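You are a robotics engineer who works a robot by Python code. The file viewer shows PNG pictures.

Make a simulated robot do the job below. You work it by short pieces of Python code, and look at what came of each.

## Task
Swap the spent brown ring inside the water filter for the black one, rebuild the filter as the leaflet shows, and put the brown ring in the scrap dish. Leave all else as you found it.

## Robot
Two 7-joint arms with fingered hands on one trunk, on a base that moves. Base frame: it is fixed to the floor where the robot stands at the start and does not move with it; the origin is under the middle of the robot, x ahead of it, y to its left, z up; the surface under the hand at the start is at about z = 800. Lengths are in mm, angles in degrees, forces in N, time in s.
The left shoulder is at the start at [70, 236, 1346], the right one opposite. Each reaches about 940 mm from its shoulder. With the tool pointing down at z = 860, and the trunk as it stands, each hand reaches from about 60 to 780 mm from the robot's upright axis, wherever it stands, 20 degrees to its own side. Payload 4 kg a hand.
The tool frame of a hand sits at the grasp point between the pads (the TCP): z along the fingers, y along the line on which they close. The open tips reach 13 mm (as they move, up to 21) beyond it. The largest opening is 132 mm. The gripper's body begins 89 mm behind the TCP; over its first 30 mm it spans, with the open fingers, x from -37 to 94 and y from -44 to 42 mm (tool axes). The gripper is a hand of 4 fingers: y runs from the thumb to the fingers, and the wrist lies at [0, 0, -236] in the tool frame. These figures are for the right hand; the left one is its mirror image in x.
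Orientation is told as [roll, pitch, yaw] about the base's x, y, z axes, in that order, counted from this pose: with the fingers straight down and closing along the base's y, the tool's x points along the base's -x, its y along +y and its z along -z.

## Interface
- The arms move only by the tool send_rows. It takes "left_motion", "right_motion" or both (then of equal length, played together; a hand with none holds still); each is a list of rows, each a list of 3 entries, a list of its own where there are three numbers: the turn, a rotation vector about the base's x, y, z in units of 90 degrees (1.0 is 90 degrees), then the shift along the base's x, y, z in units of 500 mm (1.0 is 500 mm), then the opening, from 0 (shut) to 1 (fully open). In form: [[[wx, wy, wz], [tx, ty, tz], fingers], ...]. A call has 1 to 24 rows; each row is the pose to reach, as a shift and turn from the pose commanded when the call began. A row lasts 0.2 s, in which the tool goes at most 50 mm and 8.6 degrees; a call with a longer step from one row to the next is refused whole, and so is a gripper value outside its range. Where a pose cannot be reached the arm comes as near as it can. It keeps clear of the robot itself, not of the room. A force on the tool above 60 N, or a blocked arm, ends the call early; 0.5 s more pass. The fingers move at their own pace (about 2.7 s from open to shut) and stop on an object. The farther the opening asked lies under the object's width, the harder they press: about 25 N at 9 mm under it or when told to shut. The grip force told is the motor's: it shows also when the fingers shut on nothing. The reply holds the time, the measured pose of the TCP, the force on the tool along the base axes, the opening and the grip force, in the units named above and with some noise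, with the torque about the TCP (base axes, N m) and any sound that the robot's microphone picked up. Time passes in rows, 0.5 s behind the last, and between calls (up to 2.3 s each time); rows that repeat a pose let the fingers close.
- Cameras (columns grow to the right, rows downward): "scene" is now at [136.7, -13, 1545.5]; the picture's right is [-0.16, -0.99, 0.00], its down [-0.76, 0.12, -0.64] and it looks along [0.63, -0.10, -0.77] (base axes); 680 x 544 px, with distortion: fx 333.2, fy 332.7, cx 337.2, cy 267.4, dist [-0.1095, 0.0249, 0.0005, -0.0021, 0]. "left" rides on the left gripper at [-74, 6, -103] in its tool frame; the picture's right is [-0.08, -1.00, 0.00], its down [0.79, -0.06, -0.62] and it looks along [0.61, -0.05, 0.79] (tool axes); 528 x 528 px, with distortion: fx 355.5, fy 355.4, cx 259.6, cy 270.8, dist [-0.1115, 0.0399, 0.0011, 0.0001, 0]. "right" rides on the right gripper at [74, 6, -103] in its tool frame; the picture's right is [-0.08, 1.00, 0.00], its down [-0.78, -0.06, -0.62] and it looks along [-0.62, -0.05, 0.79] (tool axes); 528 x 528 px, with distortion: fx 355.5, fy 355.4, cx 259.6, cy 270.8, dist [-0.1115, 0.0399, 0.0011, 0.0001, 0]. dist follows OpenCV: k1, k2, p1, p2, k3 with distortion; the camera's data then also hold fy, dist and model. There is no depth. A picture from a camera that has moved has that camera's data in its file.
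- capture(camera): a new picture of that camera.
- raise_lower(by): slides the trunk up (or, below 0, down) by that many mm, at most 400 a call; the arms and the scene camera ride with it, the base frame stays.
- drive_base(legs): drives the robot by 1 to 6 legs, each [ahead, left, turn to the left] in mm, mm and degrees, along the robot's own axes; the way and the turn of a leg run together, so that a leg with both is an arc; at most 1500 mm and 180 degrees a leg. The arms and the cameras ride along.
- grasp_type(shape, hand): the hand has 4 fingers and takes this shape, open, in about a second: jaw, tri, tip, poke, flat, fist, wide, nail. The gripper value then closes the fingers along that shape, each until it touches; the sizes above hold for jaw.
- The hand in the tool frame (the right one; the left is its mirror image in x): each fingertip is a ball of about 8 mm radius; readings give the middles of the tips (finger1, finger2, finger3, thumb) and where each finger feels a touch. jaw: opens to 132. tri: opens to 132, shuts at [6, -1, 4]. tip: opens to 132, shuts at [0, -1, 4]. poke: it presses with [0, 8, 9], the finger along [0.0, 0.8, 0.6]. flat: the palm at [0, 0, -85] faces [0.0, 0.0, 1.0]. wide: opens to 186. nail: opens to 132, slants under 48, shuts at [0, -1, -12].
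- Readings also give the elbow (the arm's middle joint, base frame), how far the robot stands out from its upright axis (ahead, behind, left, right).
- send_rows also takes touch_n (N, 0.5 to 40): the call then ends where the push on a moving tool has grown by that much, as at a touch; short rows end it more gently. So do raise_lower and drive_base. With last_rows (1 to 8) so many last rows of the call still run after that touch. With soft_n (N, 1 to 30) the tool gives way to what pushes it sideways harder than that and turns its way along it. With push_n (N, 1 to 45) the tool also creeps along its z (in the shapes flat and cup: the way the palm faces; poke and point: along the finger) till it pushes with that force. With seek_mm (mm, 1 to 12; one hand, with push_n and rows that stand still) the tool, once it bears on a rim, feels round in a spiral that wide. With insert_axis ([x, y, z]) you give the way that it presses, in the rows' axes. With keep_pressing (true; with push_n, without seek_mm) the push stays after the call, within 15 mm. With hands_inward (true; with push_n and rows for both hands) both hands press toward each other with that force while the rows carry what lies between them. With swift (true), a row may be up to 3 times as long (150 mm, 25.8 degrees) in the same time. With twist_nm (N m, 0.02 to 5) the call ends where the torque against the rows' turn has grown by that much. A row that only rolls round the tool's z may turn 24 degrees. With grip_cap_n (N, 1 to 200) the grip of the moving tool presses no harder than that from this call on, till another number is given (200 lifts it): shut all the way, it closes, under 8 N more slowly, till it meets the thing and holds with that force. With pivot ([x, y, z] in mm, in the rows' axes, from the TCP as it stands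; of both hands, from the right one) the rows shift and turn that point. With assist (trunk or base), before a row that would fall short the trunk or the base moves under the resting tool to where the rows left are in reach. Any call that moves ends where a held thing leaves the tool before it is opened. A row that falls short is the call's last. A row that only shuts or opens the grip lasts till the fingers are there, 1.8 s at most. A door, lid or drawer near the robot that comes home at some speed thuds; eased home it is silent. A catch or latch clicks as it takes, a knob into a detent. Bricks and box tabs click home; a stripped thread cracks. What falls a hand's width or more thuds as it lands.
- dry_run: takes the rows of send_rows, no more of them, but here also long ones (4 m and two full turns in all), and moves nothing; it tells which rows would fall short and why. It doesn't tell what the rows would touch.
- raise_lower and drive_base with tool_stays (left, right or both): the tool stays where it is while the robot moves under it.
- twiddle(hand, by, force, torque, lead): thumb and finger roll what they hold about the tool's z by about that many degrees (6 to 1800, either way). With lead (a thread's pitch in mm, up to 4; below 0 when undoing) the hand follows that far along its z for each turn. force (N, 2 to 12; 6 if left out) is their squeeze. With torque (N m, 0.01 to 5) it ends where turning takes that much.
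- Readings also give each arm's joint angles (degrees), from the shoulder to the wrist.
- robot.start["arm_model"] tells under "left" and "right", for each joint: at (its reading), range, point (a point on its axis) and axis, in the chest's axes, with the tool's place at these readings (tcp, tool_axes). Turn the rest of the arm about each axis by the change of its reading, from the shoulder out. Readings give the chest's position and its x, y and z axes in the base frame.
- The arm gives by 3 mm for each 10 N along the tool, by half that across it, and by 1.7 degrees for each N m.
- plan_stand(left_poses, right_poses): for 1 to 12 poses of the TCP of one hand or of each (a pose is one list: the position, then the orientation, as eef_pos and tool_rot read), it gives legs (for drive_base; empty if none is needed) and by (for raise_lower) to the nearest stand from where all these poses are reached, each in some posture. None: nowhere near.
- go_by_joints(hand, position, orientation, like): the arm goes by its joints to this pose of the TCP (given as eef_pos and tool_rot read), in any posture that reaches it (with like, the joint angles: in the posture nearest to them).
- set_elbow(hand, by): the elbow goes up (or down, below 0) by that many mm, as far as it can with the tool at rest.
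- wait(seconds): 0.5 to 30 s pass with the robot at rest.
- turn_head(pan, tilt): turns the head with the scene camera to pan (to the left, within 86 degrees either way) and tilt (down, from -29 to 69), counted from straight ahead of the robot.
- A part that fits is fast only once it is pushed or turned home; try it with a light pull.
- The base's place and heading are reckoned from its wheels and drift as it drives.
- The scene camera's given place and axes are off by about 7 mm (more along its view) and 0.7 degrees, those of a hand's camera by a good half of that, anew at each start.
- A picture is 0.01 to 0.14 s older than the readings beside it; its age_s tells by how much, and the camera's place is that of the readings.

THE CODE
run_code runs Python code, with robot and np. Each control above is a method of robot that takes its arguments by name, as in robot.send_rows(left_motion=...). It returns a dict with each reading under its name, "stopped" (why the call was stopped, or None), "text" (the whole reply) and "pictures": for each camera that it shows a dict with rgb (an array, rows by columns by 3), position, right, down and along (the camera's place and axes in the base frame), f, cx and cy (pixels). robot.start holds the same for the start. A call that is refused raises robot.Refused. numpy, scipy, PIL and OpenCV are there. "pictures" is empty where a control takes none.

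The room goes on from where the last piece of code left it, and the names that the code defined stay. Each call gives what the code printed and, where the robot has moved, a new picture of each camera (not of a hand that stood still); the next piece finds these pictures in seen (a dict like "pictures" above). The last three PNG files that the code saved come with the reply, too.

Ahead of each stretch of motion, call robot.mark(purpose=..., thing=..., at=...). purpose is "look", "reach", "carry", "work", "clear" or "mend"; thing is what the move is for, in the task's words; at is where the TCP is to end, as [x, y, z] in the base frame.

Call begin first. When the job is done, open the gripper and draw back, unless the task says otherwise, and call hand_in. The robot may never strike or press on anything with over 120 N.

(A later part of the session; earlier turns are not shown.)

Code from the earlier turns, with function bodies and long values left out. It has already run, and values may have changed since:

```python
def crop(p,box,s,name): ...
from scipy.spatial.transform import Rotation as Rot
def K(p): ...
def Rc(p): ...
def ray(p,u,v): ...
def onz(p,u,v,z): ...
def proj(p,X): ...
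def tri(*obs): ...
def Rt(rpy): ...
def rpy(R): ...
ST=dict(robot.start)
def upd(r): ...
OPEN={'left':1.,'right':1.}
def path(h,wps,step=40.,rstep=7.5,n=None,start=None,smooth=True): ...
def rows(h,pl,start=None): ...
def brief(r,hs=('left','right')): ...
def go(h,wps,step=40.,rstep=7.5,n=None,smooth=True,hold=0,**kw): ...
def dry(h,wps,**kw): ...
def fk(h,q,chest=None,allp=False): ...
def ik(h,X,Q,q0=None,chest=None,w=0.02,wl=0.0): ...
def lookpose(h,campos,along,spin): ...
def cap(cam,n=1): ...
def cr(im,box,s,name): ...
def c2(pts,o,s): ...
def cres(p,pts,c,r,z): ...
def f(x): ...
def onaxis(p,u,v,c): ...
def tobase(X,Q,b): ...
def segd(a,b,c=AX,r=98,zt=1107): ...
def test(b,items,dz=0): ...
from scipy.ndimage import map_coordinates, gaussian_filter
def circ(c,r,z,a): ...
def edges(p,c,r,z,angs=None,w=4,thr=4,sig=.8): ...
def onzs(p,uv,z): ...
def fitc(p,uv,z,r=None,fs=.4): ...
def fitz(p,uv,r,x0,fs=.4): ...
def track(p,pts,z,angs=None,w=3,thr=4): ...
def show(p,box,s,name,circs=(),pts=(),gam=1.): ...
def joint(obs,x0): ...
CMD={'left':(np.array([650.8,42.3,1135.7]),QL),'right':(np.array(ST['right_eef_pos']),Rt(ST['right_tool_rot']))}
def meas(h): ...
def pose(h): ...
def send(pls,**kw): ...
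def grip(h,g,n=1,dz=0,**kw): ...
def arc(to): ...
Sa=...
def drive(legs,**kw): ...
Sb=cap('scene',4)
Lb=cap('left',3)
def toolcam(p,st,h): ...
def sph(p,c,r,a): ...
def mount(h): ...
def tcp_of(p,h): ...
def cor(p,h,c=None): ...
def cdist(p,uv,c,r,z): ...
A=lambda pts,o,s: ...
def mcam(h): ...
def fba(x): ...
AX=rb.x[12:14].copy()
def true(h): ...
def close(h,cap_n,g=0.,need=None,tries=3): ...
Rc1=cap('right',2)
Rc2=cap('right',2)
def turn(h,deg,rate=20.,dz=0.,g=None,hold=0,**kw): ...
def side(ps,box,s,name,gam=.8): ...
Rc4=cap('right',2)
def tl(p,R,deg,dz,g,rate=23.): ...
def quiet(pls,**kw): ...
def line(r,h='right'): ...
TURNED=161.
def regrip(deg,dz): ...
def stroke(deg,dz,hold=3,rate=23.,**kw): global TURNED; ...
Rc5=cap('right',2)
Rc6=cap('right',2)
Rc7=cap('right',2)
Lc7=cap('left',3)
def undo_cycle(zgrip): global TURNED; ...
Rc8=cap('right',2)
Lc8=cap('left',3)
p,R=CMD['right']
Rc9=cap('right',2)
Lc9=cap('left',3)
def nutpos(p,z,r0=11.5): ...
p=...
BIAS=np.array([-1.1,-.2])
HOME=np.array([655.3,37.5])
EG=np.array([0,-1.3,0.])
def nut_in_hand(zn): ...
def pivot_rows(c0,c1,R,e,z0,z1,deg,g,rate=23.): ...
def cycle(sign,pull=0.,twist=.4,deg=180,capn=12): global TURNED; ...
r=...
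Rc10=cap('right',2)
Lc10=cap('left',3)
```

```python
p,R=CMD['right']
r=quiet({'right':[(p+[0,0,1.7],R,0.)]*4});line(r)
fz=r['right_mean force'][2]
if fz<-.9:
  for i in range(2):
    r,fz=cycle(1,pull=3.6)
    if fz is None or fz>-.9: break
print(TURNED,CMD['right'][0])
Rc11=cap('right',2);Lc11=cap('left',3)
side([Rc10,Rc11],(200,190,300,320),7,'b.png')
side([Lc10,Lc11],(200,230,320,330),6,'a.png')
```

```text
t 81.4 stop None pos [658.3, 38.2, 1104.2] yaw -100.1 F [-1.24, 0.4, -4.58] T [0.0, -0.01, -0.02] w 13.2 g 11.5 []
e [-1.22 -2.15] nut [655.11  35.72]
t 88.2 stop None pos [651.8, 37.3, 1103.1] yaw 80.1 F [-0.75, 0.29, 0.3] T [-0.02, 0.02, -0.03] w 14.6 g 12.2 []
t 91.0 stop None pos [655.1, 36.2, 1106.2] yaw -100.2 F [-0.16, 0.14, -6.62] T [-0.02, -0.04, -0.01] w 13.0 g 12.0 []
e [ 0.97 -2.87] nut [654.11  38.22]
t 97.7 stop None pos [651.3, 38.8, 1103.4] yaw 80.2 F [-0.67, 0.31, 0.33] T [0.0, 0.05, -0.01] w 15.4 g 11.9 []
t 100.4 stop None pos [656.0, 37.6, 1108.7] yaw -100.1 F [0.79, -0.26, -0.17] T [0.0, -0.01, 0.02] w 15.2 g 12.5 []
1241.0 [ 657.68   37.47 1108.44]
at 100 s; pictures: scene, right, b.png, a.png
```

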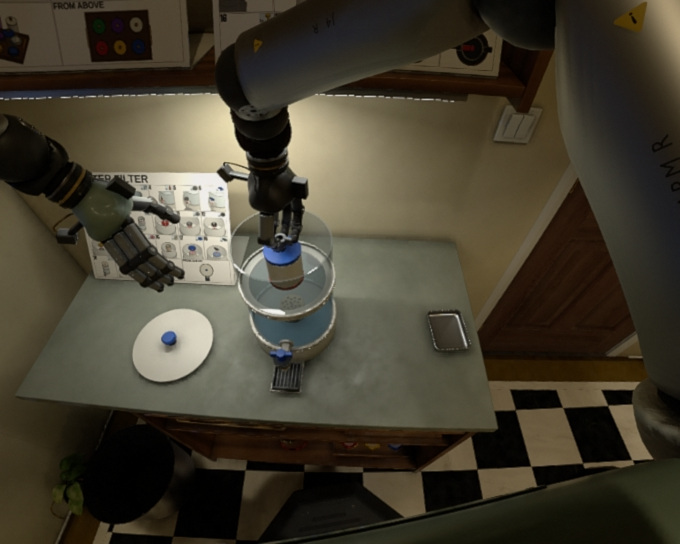

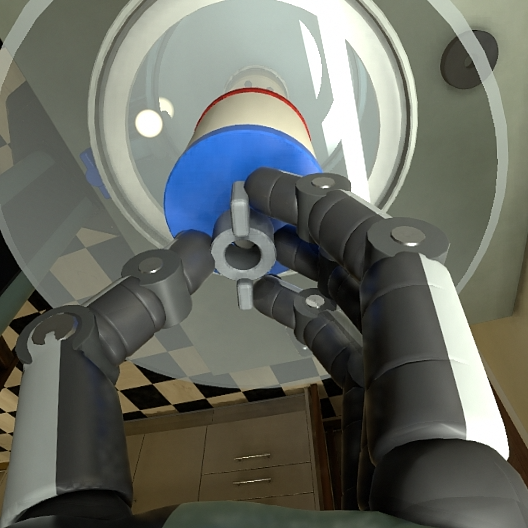

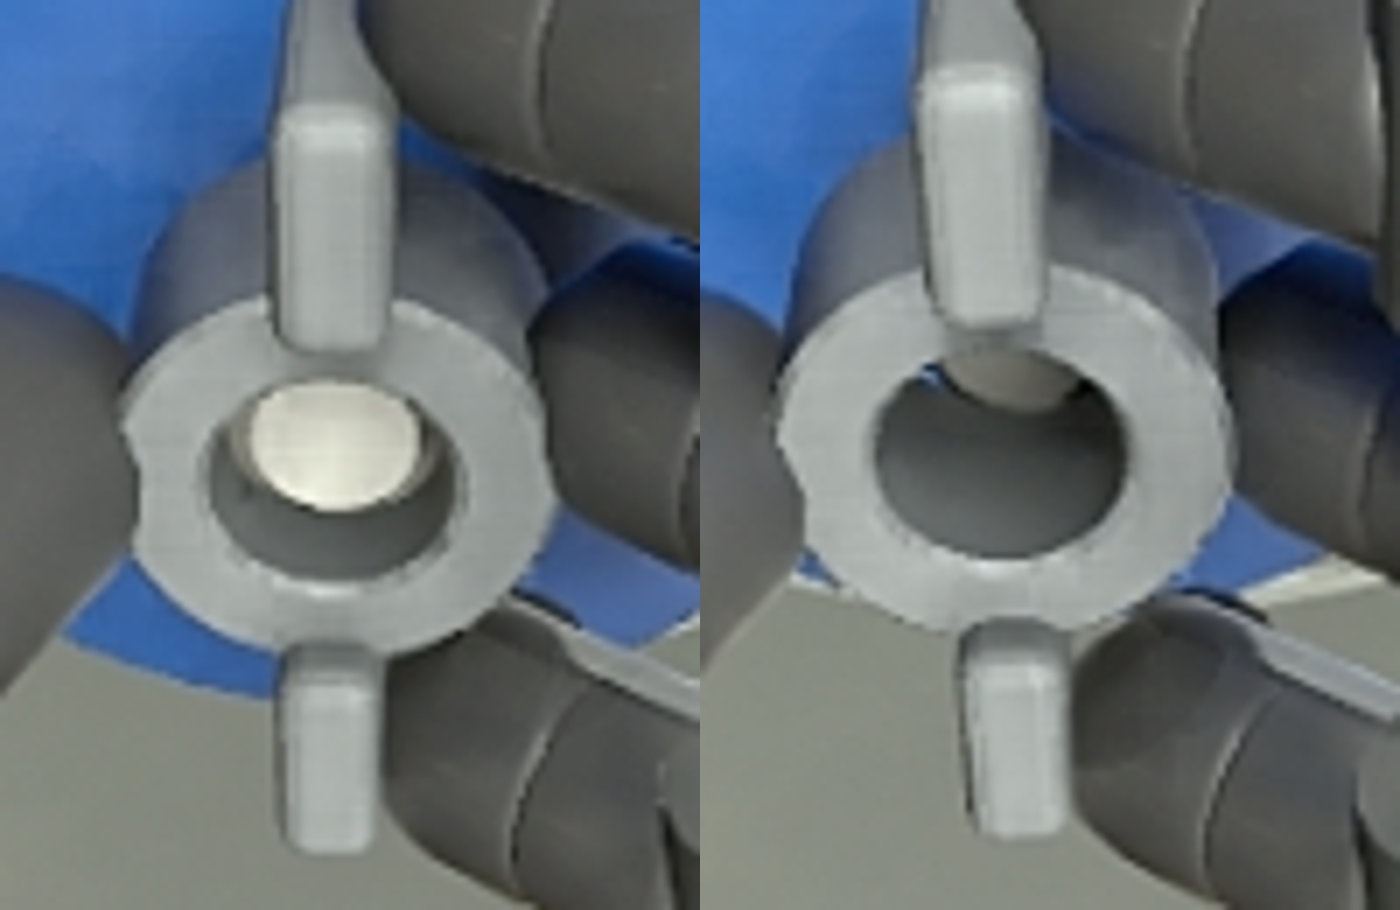

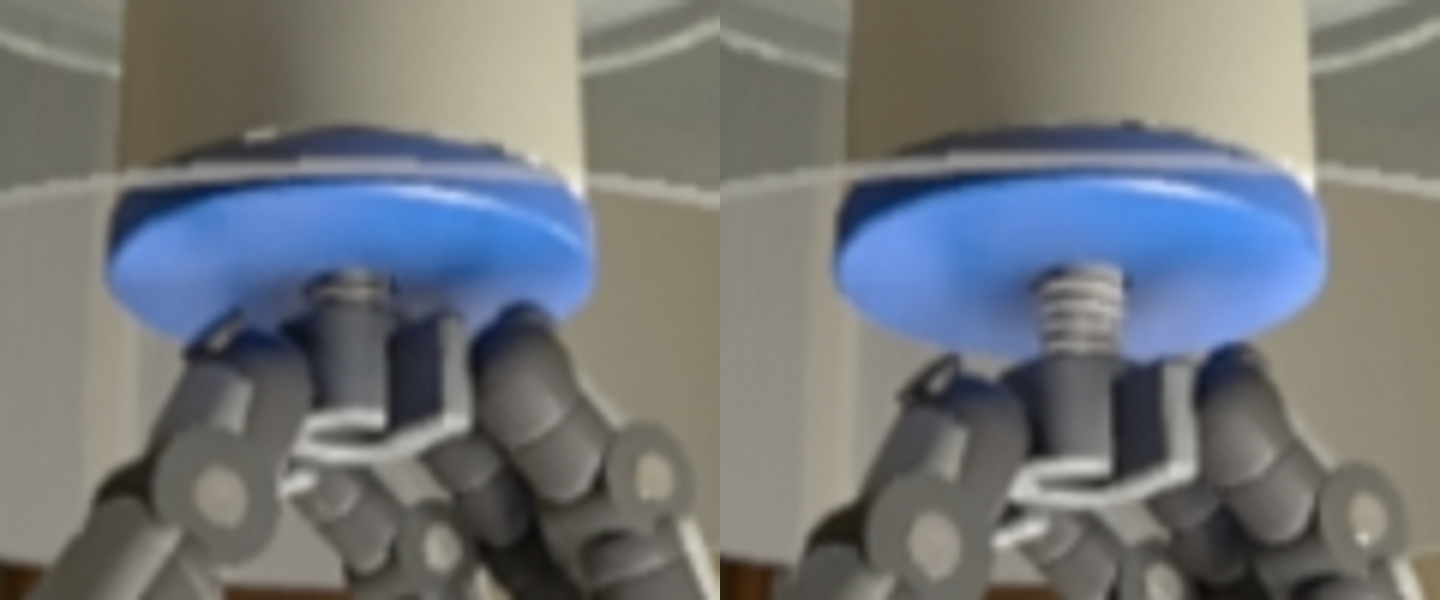

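```python
def Y(a): return Rt([0,0,a])
PARK={}
def putdown(h,xy,zexp,yaw,name,tn=2.5):
    r=go(h,[([*xy,zexp-7],None)],step=2.5,smooth=False,touch_n=tn)
    return r
robot.mark(purpose='carry',thing='wing nut',at=[520,-345,816])
p,R=CMD['right']
pl=[(p+[0,0,z],R,0.) for z in (4,12)]
wp=[(p+[0,0,42],Y(255)),([600,-170,1140],Y(222)),([530,-330,920],Y(182)),([520,-345,828],Y(175))]
pl+=path('right',wp,step=42,start=pl[-1][:2])
print(len(pl),robot.dry_run(right_motion=rows('right',pl[:24]))['text'])
r=send({'right':pl})
Rn=cap('right',2);Ld=cap('left',4);Sd=cap('scene',3)
if not r['stopped']: r=putdown('right',[520,-345],816,175,'nut')
```

```text
19 every row is in reach
right fingertips at the last pose, as now bent (base frame): [[541.0, -355.0, 824.0], [517.0, -360.0, 823.0], [495.0, -349.0, 825.0], [520.0, -324.0, 826.0]]
t 105.4 stopped None
right eef_pos=[517.9, -346.1, 829.2] tool_rot=[0.0, -0.2, 174.9] ft_force=[0.3, -0.4, 0.5] torque=[-0.01, 0.02, 0.03] gripper_width=15.1 grip_force=8.3 joint angles=[82.4, 62.3, -123.2, 119.9, -55.6, -21.9, -108.6] elbow=[478.3, -578.9, 1297.2]
right_touch: [[23.5, 0.3, 5.0], [1.1, 9.3, 4.8], [-22.8, -1.8, 3.7], [2.7, -15.0, 4.3]] | right joints allow a turn about the tool's z of: [280.0, -60.0] | chest position: [105.8, -127.9, 1338.4]
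t 107.4 stopped stopped in row 8 (right hand): the force on the tool changed by as much as was asked; the commanded pose now lies on the row's line, as far along as the tool got
right eef_pos=[519.2, -344.5, 815.4] tool_rot=[0.1, -0.2, 174.8] ft_force=[0.2, 0.2, 0.1] torque=[0.04, 0.03, 0.01] gripper_width=15.2 grip_force=9.5 joint angles=[80.4, 61.1, -123.4, 118.0, -53.7, -22.5, -109.6] elbow=[481.4, -574.6, 1291.0]
right_touch: [[23.3, 0.1, 5.2], [0.4, 9.3, 5.6], [-22.0, -0.3, 3.6], [1.2, -15.4, 2.8]] | right joints allow a turn about the tool's z of: [280.0, -60.0] | chest position: [105.9, -128.1, 1338.4] | stopped in row 8 (right hand): the force on the tool changed by as much as was asked; the commanded pose now lies on the row's line, as far along as the tool got
at 107 s; pictures: scene, right
```

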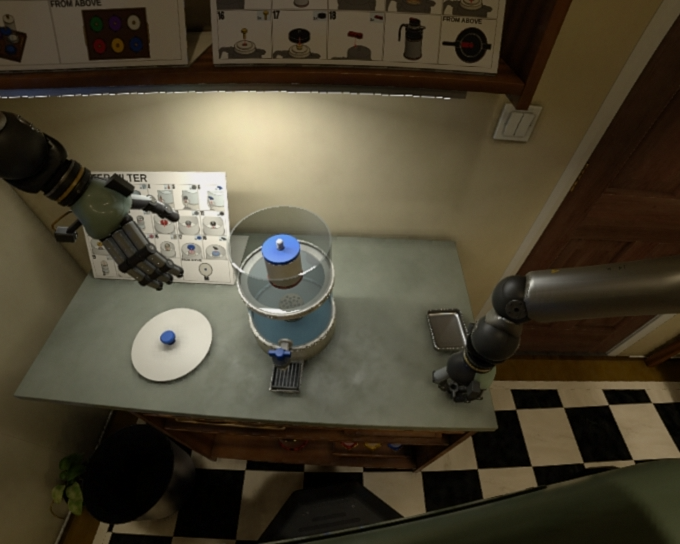

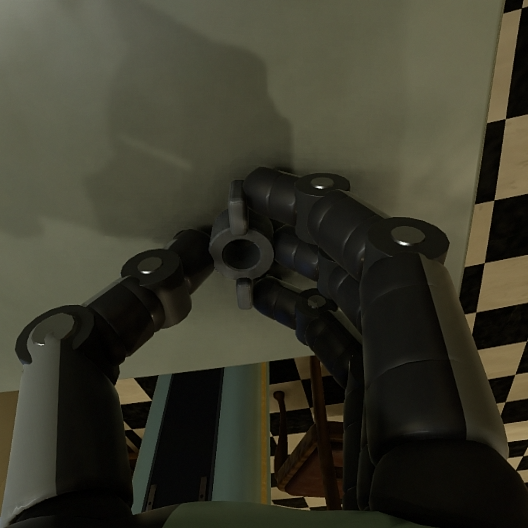

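```python
def send(pls,**kw):
    n=max(len(v) for v in pls.values())
    pls={h:v+[v[-1]]*(n-len(v)) for h,v in pls.items()}
    for i in range(0,n,24):
        c0=dict(CMD)
        r=upd(robot.send_rows(**{h+'_motion':rows(h,v[i:i+24],CMD[h]) for h,v in pls.items()},**kw))
        for h,v in pls.items():
            OPEN[h]=v[min(i+23,n-1)][2]; CMD[h]=v[min(i+23,n-1)][:2]
            if any(k in kw for k in('push_n','soft_n','seek_mm')): CMD[h]=meas(h)
            elif r['stopped']:
                m,Rm=meas(h);seq=[c0[h]]+[x[:2] for x in v[i:i+24]];best=None
                for a,b in zip(seq[:-1],seq[1:]):
                    rv=Rot.from_matrix(b[1]@a[1].T).as_rotvec()
                    for s in np.linspace(0,1,21):
                        x=a[0]+(b[0]-a[0])*s;Q=Rot.from_rotvec(rv*s).as_matrix()@a[1]
                        d=np.linalg.norm(x-m)**2+np.degrees(Rot.from_matrix(Q@Rm.T).magnitude())**2*4
                        if best is None or d<best[0]: best=(d,x,Q)
                CMD[h]=best[1:]
        if r['stopped']: break
    brief(r,list(pls)); return r
CMD['right']=(np.array([520,-345,815.2]),Y(175))
PARK['nut']=(CMD['right'][0].copy(),175,cap('right',2))
p=cor(Ld,'left')
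show(p,(190,160,330,330),7,'a.png',circs=[(*HOME,35.4,1078.6),(*HOME,35.4,1071),(*HOME,5,1096.5),(*HOME,35.7,995.5)],gam=.8)
robot.mark(purpose='clear',thing='wing nut',at=[520,-345,860])
r=quiet({'right':[(*CMD['right'],.30)]});line(r)
robot.mark(purpose='reach',thing='blue disc in the water filter',at=[655.5,37.5,1081])
wp=[([520,-345,865],Y(172),.35),([560,-260,1080],Y(135),.6),([615,-90,1150],Y(100),.72),([656.4,37.7,1135],Y(85),.72)]
r=go('right',wp,step=45)
Re=cap('right',3);Le=cap('left',3)
```

```text
t 109.1 stop None pos [519.2, -344.5, 815.4] yaw 174.8 F [-0.28, 0.21, 0.1] T [0.03, 0.03, 0.01] w 40.3 g 0.2 []
t 112.8 stopped None
right eef_pos=[654.2, 37.5, 1134.6] tool_rot=[0.3, 0.2, 84.9] ft_force=[-0.3, 0.1, 0.0] torque=[-0.01, 0.0, -0.01] gripper_width=92.8 grip_force=0.0 joint angles=[118.0, -1.0, -116.0, 73.4, -72.7, 34.2, 2.9] elbow=[519.8, -230.4, 1489.5]
right joints allow a turn about the tool's z of: [170.0, -200.0] | chest position: [105.9, -126.0, 1340.0]
at 113 s; pictures: scene, right, a.png
```

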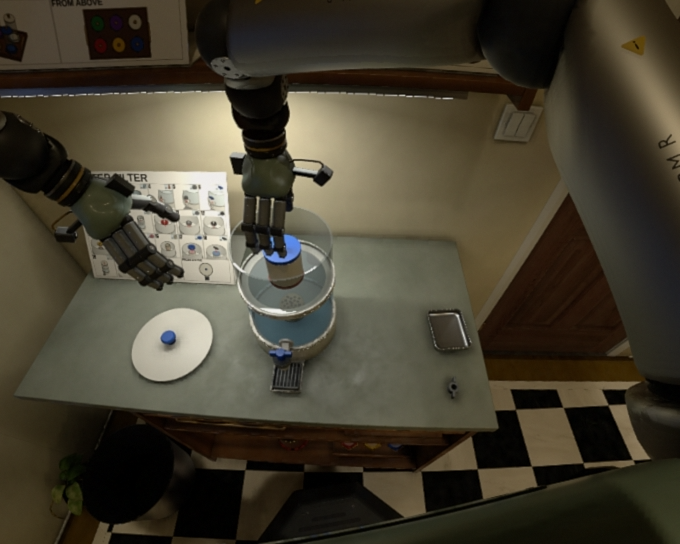

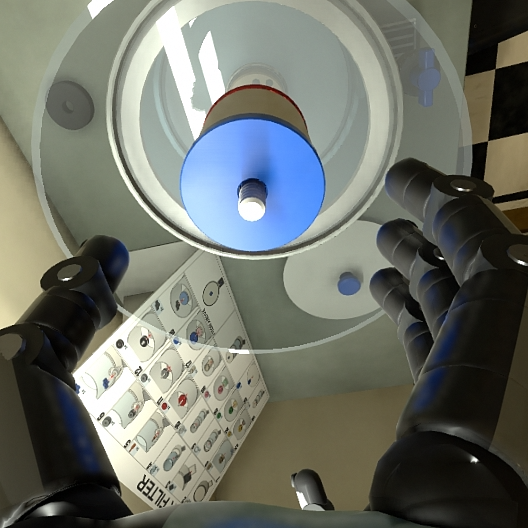

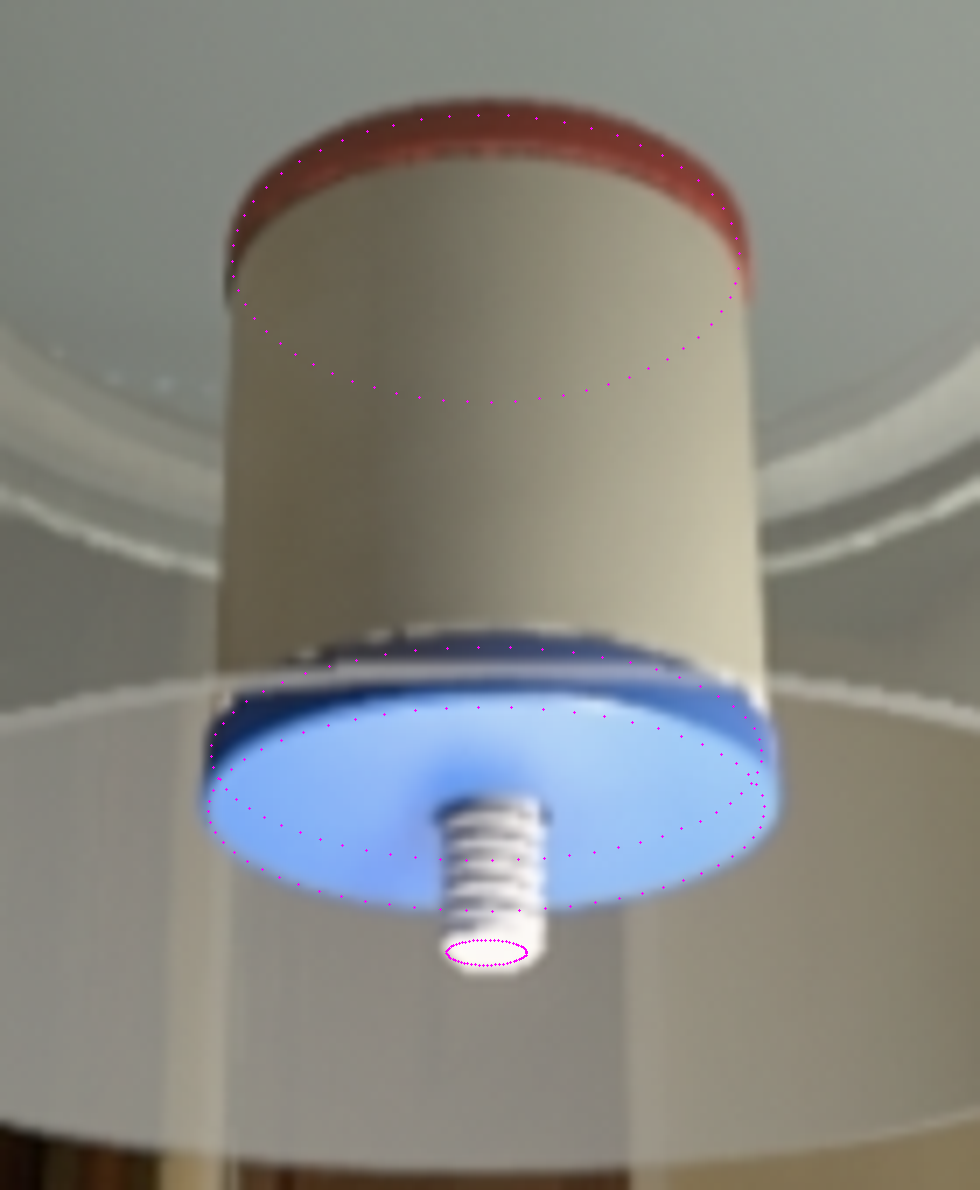

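```python
def findc(p,r,z,c0,span=6,st=.5,h='right',extra=(),angs=None,clip=25):
    p=cor(p,h)
    g=gaussian_filter(p['rgb'].astype(float),(.8,.8,0));G=np.sqrt(sum(np.gradient(g[...,k],axis=a)**2 for k in range(3) for a in(0,1)));G=np.minimum(G,clip)
    a=np.radians(np.arange(0,360,5) if angs is None else angs);best=None;c0=np.array(c0[:2],float)
    for sp,s_ in((span,st),(st,st/4)):
        for dx in np.arange(-sp,sp+.01,s_):
            for dy in np.arange(-sp,sp+.01,s_):
                c=c0+[dx,dy];uv=np.concatenate([proj(p,circ(c,rr,zz,a)) for rr,zz in((r,z),*extra)]);s=map_coordinates(G,[uv[:,1],uv[:,0]],order=1).mean()
                if best is None or s>best[0]: best=(s,c)
        c0=best[1]
    return best[1],round(best[0],1)
p=cor(Re,'right')
uv,x,e=track(p,[(181,186),(325,185),(253,118),(253,250)],1078.6,w=1.5);print(x,e)
up,xp,e=track(p,[(240,209),(264,209),(252,198),(252,220)],1098,w=1.5);print(xp,e)
print(tcp_of(Re,'right')[0],CMD['right'][0])
show(p,(170,100,340,260),6,'a.png',circs=[(*x,1078.6),(*x[:2],4.7,1098)])
```

```text
[657.57  38.42  35.37] 0.11
[657.5   37.47   5.95] 0.03
[ 656.1    36.92 1134.82] [ 656.4   37.7 1135. ]
at 113 s; pictures: a.png
```

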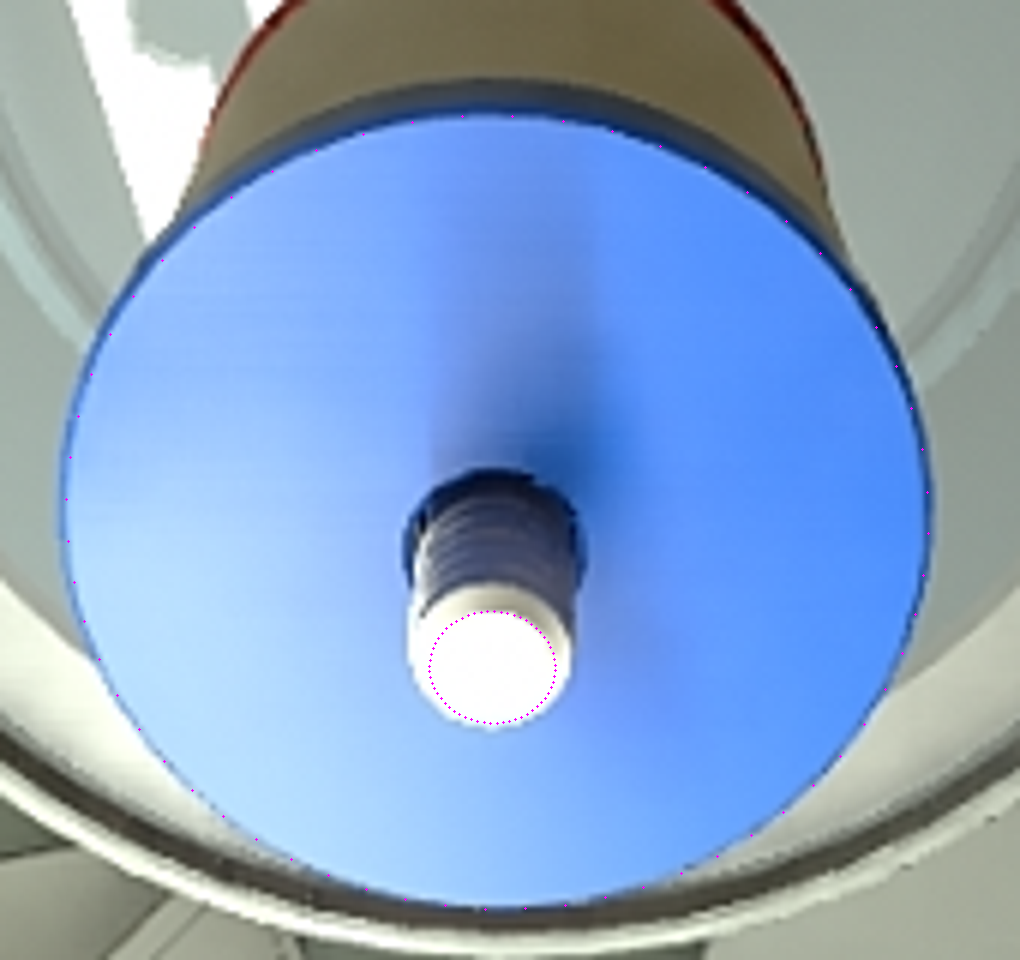

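```python
def closeq(h,cap_n,g=0.,tries=3):
    p,R=CMD[h];r=quiet({h:[(p,R,g)]*2},grip_cap_n=cap_n)
    for i in range(tries):
        if ST[h+'_grip_force']>=.7*cap_n: break
        r=quiet({h:[(p,R,g)]*2})
    line(r,h);print(r[h+'_fingertips'],r.get(h+'_touch'));return r
r=quiet({'right':path('right',[([656.6,39.2,1080.5],None,.68)],step=18)});line(r)
Rf0=cap('right',2)
if not r['stopped']: r=closeq('right',10)
Rf=cap('right',2);Lf=cap('left',3)
show(Lf,(170,200,350,350),6,'a.png',gam=.8)
```

```text
t 114.8 stop None pos [654.3, 39.5, 1080.5] yaw 84.8 F [1.0, -0.1, -0.1] T [-0.01, 0.0, 0.02] w 90.7 g 0.0 []
t 116.9 stop None pos [654.3, 39.4, 1080.5] yaw 84.8 F [-0.18, 0.01, 0.02] T [0.02, -0.01, -0.03] w 61.7 g 10.3 []
[[22.6, 34.7, 4.8], [-0.1, 42.2, 5.3], [-23.1, 33.8, 5.9], [0.5, -43.2, 3.5]] [[17.3, 30.8, 4.8], [-1.4, 34.9, 4.5], [-19.6, 28.3, 5.3], [2.3, -35.1, 3.5]]
at 117 s; pictures: scene, right, a.png
```

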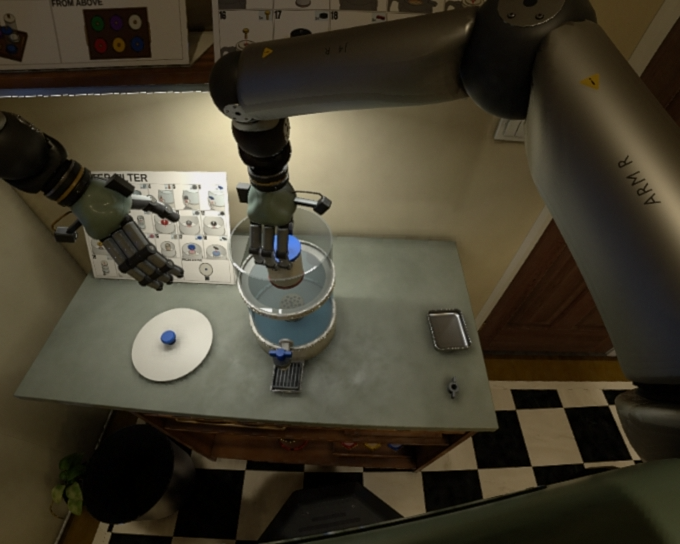

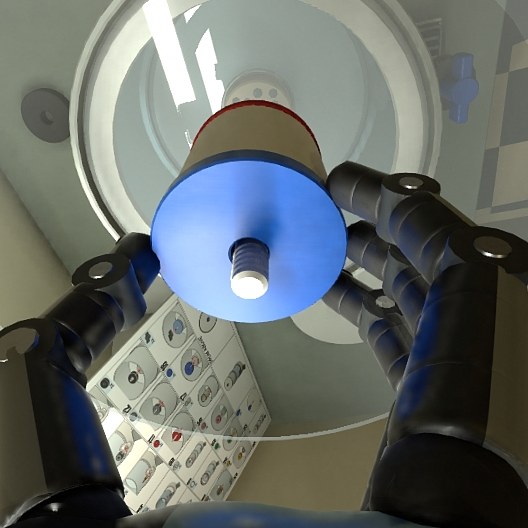

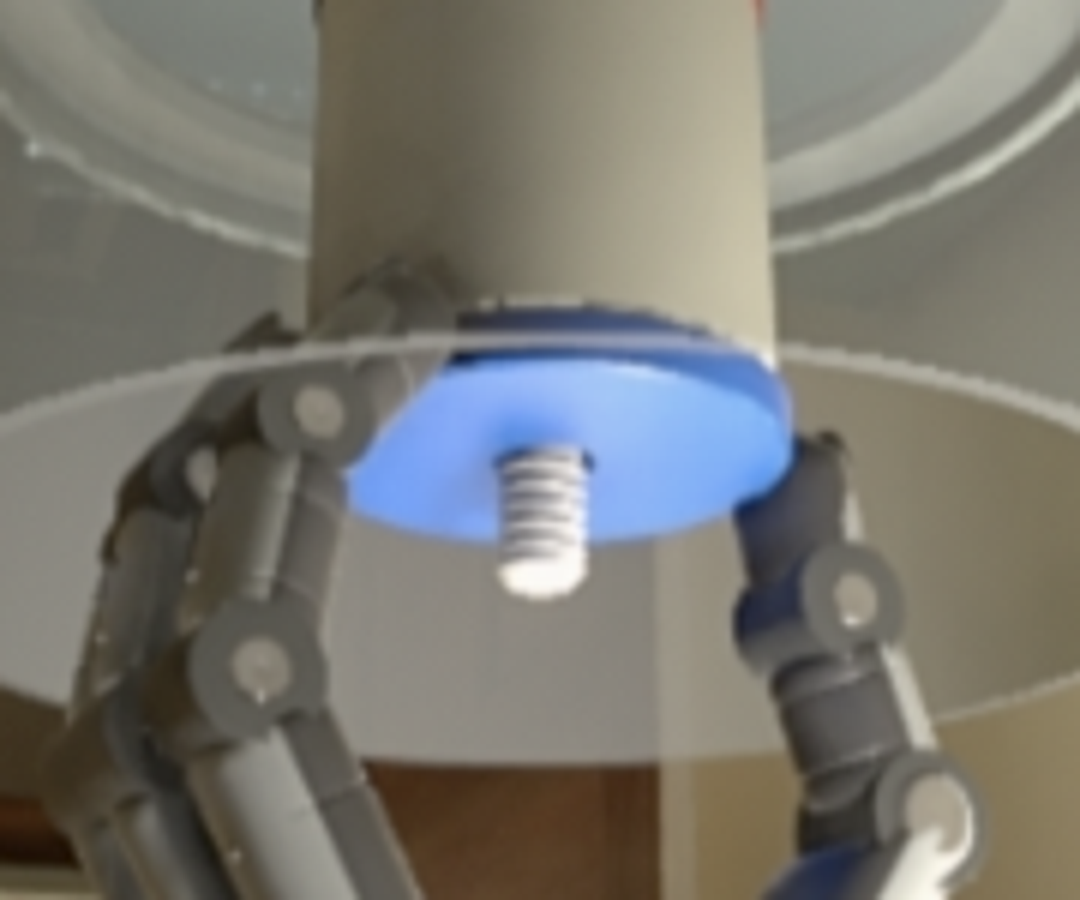

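```python
def inhand(p,r,zt,span=5,extra=(),angs=None):
    """centre in the tool frame of a level circle whose height is zt below the TCP"""
    t,Q=tcp_of(p,'right');c,s=findc(p,r,t[2]-zt,t[:2],span,extra=[(a,t[2]-b) for a,b in extra],angs=angs);return (Q.T@np.r_[c-t[:2],0])[:2],s
print(inhand(Rf,35.4,1.9))
robot.mark(purpose='carry',thing='blue disc',at=[520,-255,813])
p,R=CMD['right']
r=quiet({'right':path('right',[(p+[0,0,32],None)],step=5,smooth=False)},touch_n=6);line(r)
if not r['stopped']:
    r=quiet({'right':path('right',[(p+[0,0,65],None)],step=20)});line(r)
Rg=cap('right',3);Lg=cap('left',3)
print(inhand(Rg,35.4,1.9))
show(Lg,(170,200,350,420),5,'a.png',gam=.8)
```

```text
(array([-0.64, -1.57]), np.float64(23.6))
t 118.8 stop None pos [654.9, 39.3, 1113.4] yaw 84.8 F [0.1, 0.1, -0.5] T [0.0, 0.0, -0.01] w 61.0 g 10.3 []
t 120.1 stop None pos [656.6, 39.9, 1146.3] yaw 84.8 F [0.2, 0.7, -0.6] T [0.01, 0.02, 0.0] w 61.0 g 9.8 []
(array([-0.63, -1.45]), np.float64(23.2))
at 120 s; pictures: scene, right, a.png
```

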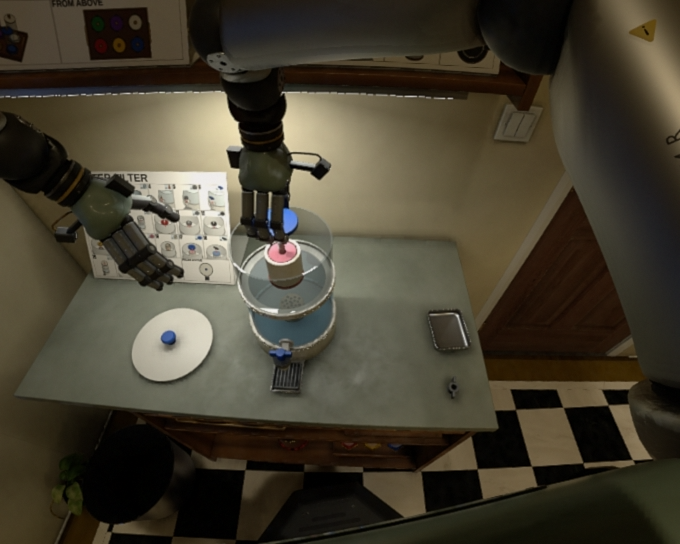

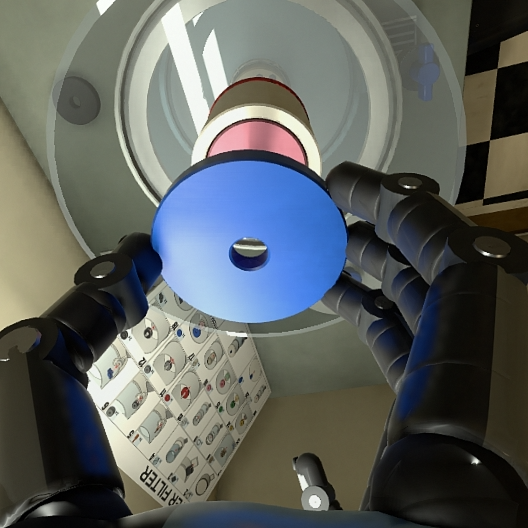

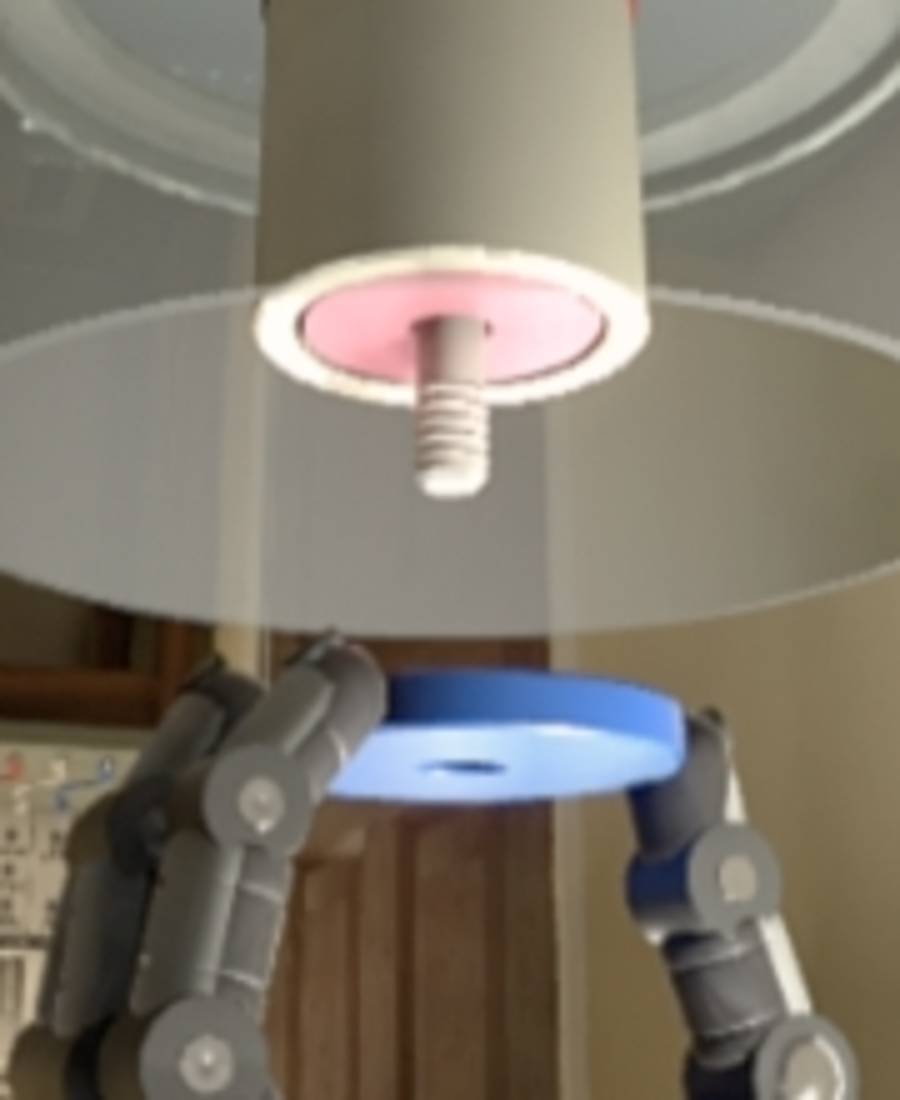

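```python
def carry_out(xy,zexp,name,ztop=1146,yaw=85,via=None,above=10):
    p,R=CMD['right']
    wp=([] if p[2]>=ztop-1 else [([p[0],p[1],ztop],None)])
    mid=np.array([xy[0]*.6+p[0]*.4,min(-150,xy[1]*.75)]) if via is None else via
    wp+=[([*mid,ztop-12],Y(yaw)),([*xy,zexp+90],None),([*xy,zexp+above],None)]
    r=quiet({'right':path('right',wp,step=42)});line(r)
    if r['stopped']: return r
    r=quiet({'right':path('right',[([*xy,zexp-6],None)],step=2.5,smooth=False)},touch_n=2.5);line(r)
    PARK[name]=(CMD['right'][0].copy(),yaw,cap('right',2));print(PARK[name][0]);return r
r=carry_out([520,-250],813,'blue')
```

```text
t 124.0 stop None pos [517.7, -252.1, 824.1] yaw 84.8 F [-0.2, 0.2, 0.3] T [0.02, 0.0, -0.04] w 60.4 g 9.9 []
t 125.7 stop stopped in row 6 (right hand): the force on the tool changed by as much as was asked; the commanded pose now lies on the row's line, as far along as the tool got pos [517.9, -249.1, 814.8] yaw 84.8 F [0.1, 0.3, -0.6] T [0.01, 0.0, 0.0] w 60.3 g 9.7 []
[ 520.   -250.    814.77]
at 126 s; pictures: scene, right
```

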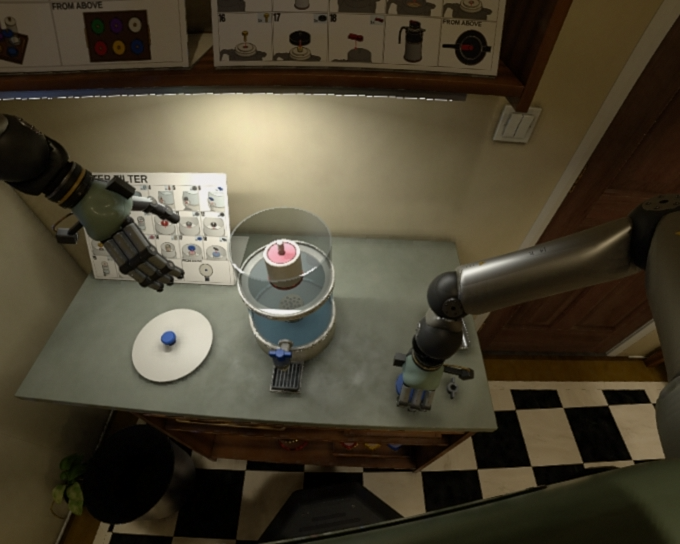

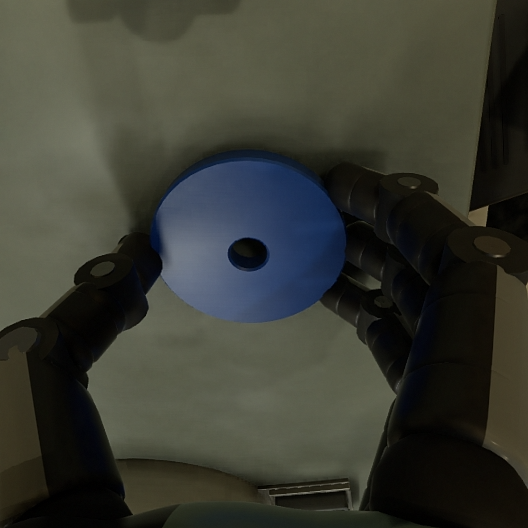

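```python
PC=np.array([656.6,39.2])
def back_in(name,nxt,g0,g1,zg,zstop=1135,yaw=85):
    p,R=CMD['right']
    robot.mark(purpose='clear',thing=name,at=[p[0],p[1],p[2]+40])
    r=quiet({'right':[(p,R,g0)]});line(r)
    robot.mark(purpose='reach',thing=nxt,at=[*PC,zg])
    mid=np.array([p[0]*.6+PC[0]*.4,min(-150,p[1]*.75)])
    wp=[([p[0],p[1],max(p[2]+70,900)],None,g0),([*mid,1128],Y(yaw),g1),([*(PC*.75+mid*.25),1145],None),([*PC,zstop],None,g1)]
    r=quiet({'right':path('right',wp,step=45)});line(r);return r
r=back_in('blue disc','sleeve in the water filter',.64,.64,1061,zstop=1120)
Rh=cap('right',3);Lh=cap('left',3)
p=cor(Rh,'right');t,Q=tcp_of(Rh,'right')
c,s=findc(Rh,34.4,1070.6,PC);print('sleeve',c,s,'tcp',t,c-t[:2])
c2_,s=findc(Rh,4.7,1098,PC,extra=[(6,1096.7)]);print('post',c2_,s)
show(p,(160,90,350,280),6,'a.png',circs=[(*c,34.4,1070.6),(*c,27,1070.6),(*c2_,4.7,1098)])
```

```text
t 127.2 stop None pos [517.7, -249.2, 815.0] yaw 84.8 F [0.07, -0.09, 0.06] T [0.0, 0.0, 0.01] w 83.9 g 0.2 []
t 131.4 stop None pos [654.8, 38.0, 1118.1] yaw 84.8 F [-0.2, -0.1, -0.6] T [0.02, -0.02, -0.02] w 84.6 g 0.0 []
sleeve [656.6   37.83] 22.2 tcp [ 656.69   37.06 1118.42] [-0.09  0.76]
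post [656.35  38.33] 15.2
at 131 s; pictures: scene, right, a.png
```

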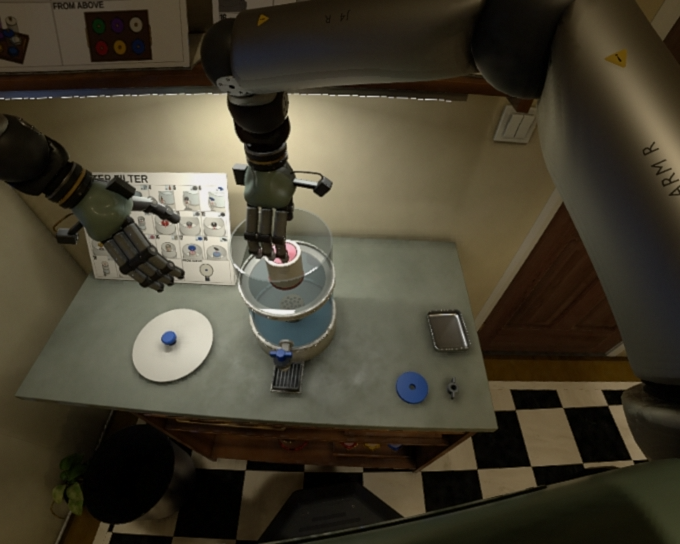

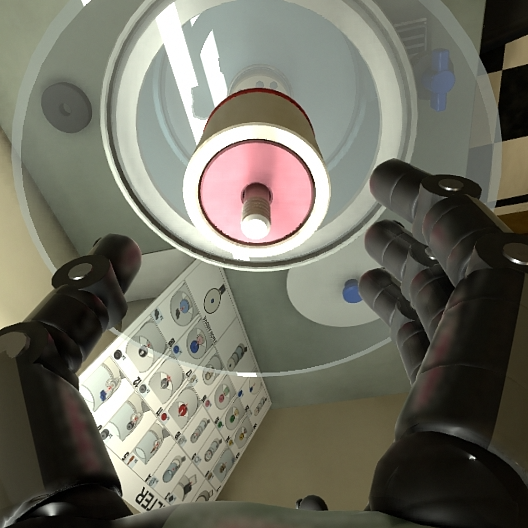

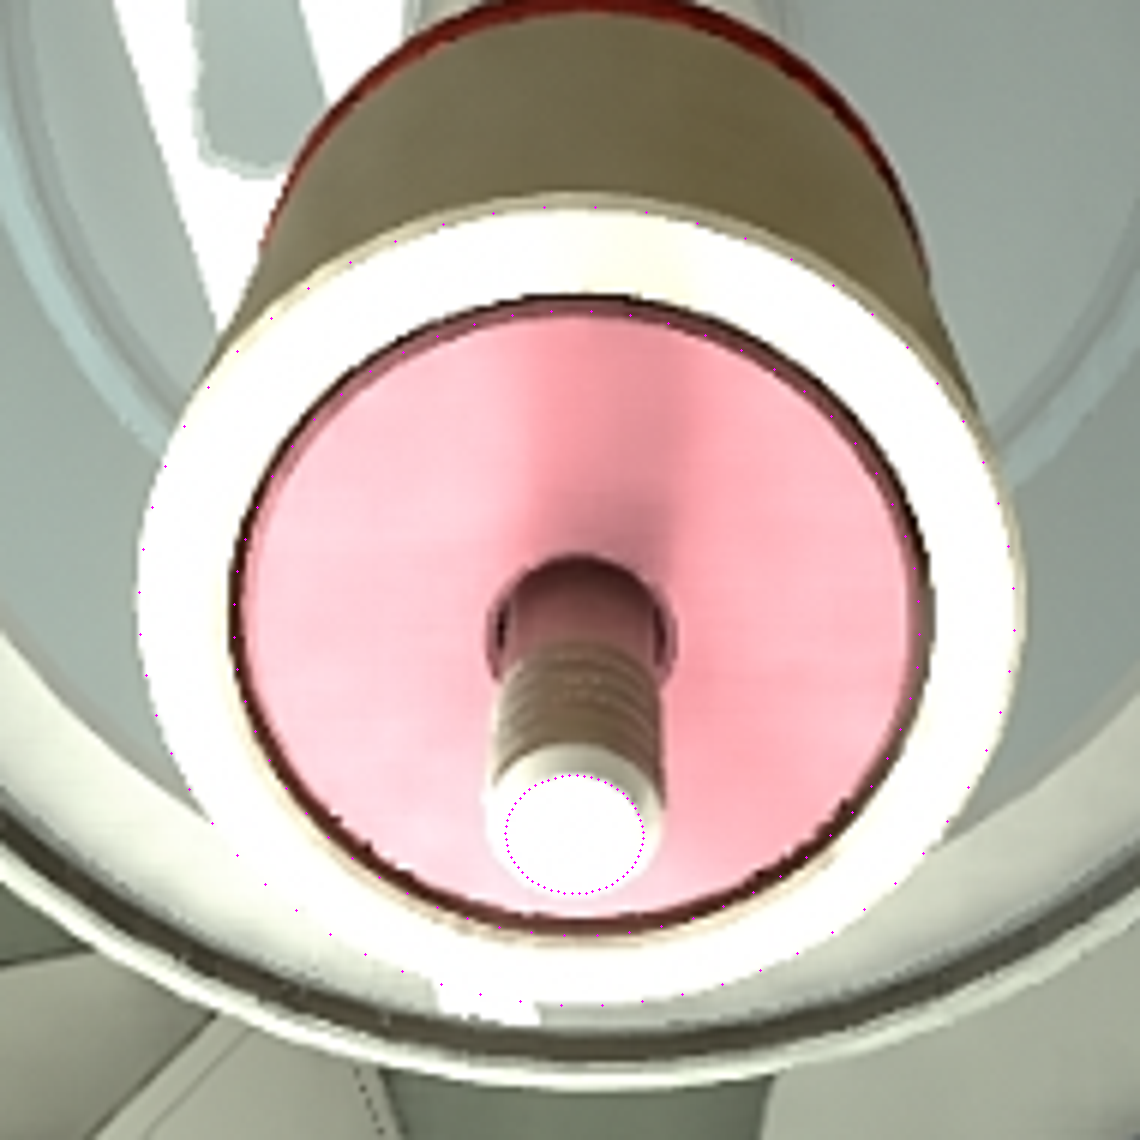

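```python
EG=np.array([0,-1.4,0.])
def aim(c,t):
    p,R=CMD['right'];return p[:2]+(c-t[:2])-(R@EG)[:2]
xy=aim(c,t);print(xy)
r=quiet({'right':path('right',[([*xy,1061],None,.63)],step=18)});line(r)
if not r['stopped']: r=closeq('right',12)
Ri=cap('right',2);print(inhand(Ri,34.4,1061-1070.6))
if ST['right_grip_force']>7 and not r['stopped']:
    robot.mark(purpose='carry',thing='sleeve',at=[790,-215,858])
    p,R=CMD['right']
    r=quiet({'right':path('right',[(p+[0,0,74],None)],step=5,smooth=False)},touch_n=7);line(r)
    if not r['stopped']:
        r=quiet({'right':path('right',[(p+[0,0,122],None)],step=16)});line(r)
Rj=cap('right',3);Lj=cap('left',4)
show(Lj,(170,150,350,420),4.5,'a.png',gam=.8)
```

```text
[655.11  40.09]
t 132.8 stop None pos [654.5, 39.6, 1061.8] yaw 84.8 F [0.6, -0.4, 0.0] T [0.02, 0.02, 0.0] w 84.6 g 0.0 []
t 134.7 stop None pos [654.6, 39.6, 1061.7] yaw 84.8 F [-0.09, 0.08, -0.09] T [-0.03, 0.02, -0.01] w 60.7 g 12.6 []
[[22.4, 34.8, 5.2], [0.3, 41.5, 4.6], [-23.1, 32.3, 4.7], [-0.1, -42.1, 3.8]] [[18.5, 28.4, 5.5], [0.2, 34.7, 4.7], [-18.8, 28.1, 4.8], [1.9, -34.7, 4.0]]
(array([ 0.21, -1.78]), np.float64(22.9))
t 138.1 stop None pos [652.7, 40.4, 1133.2] yaw 84.8 F [1.1, -0.5, -0.6] T [0.0, 0.02, 0.0] w 59.0 g 12.3 []
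t 139.6 stop None pos [654.1, 39.9, 1182.7] yaw 84.8 F [0.7, -0.1, -1.1] T [-0.02, -0.02, 0.03] w 59.0 g 12.3 []
at 140 s; pictures: scene, right, a.png
```

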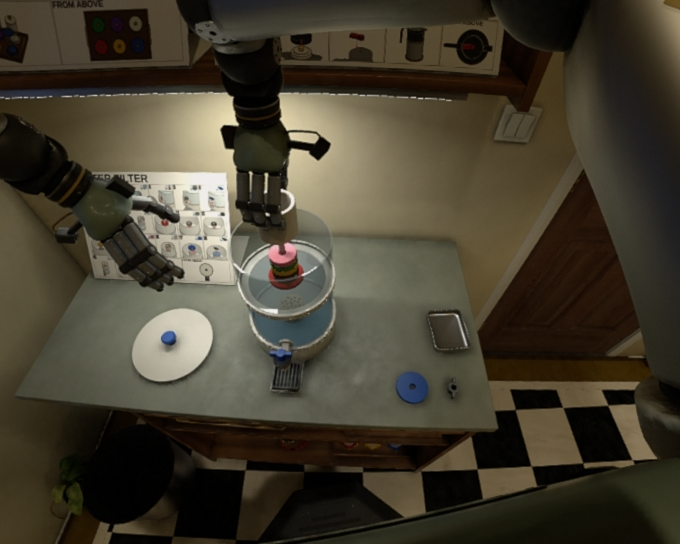

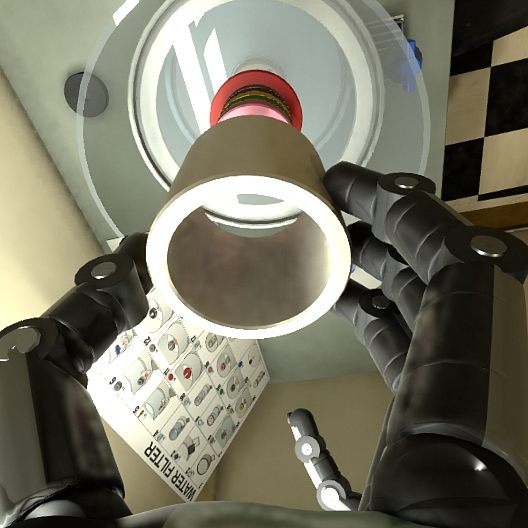

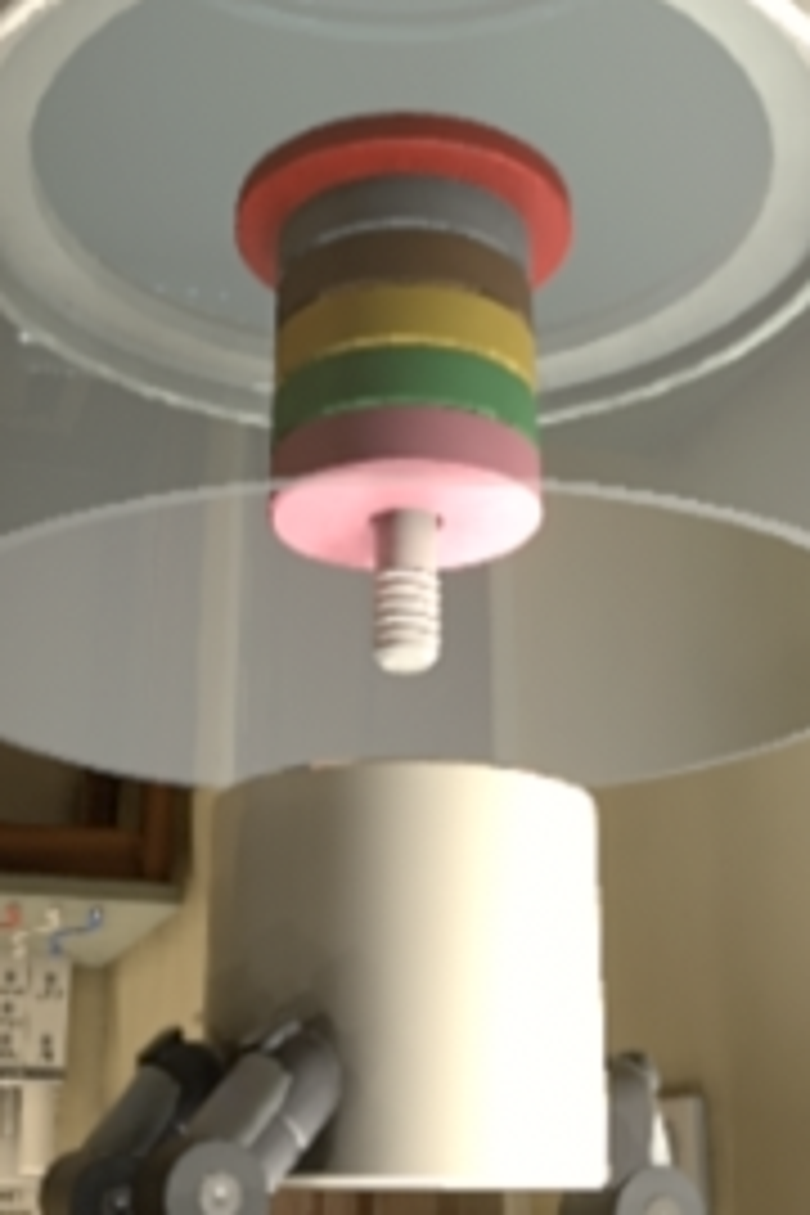

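```python
show(Sa,(330,0,500,120),5,'a.png',gam=.55)
show(Sb,(400,0,570,150),5,'b.png',gam=.55)
print(tri((Sa,163,60.5),(Sb,189.5,65.5)))
print(tri((Sa,436,37),(Sb,498,76)))
print(tri((Sa,462,68),(Sb,526,112)))
print(tri((Sa,401,67),(Sb,465,101)))
print(tri((Sa,446,87),(Sb,517,126)))
```

```text
(array([ 797.43,  185.95, 1358.14]), [0.4, 0.4])
(array([ 748.39, -286.91, 1380.43]), [4.5, 4.5])
(array([ 749.05, -348.36, 1329.86]), [2.0, 2.0])
(array([ 961.47, -308.11, 1256.64]), [7.7, 7.7])
(array([1004.36, -458.21, 1189.34]), [5.9, 5.9])
at 140 s; pictures: a.png, b.png
```

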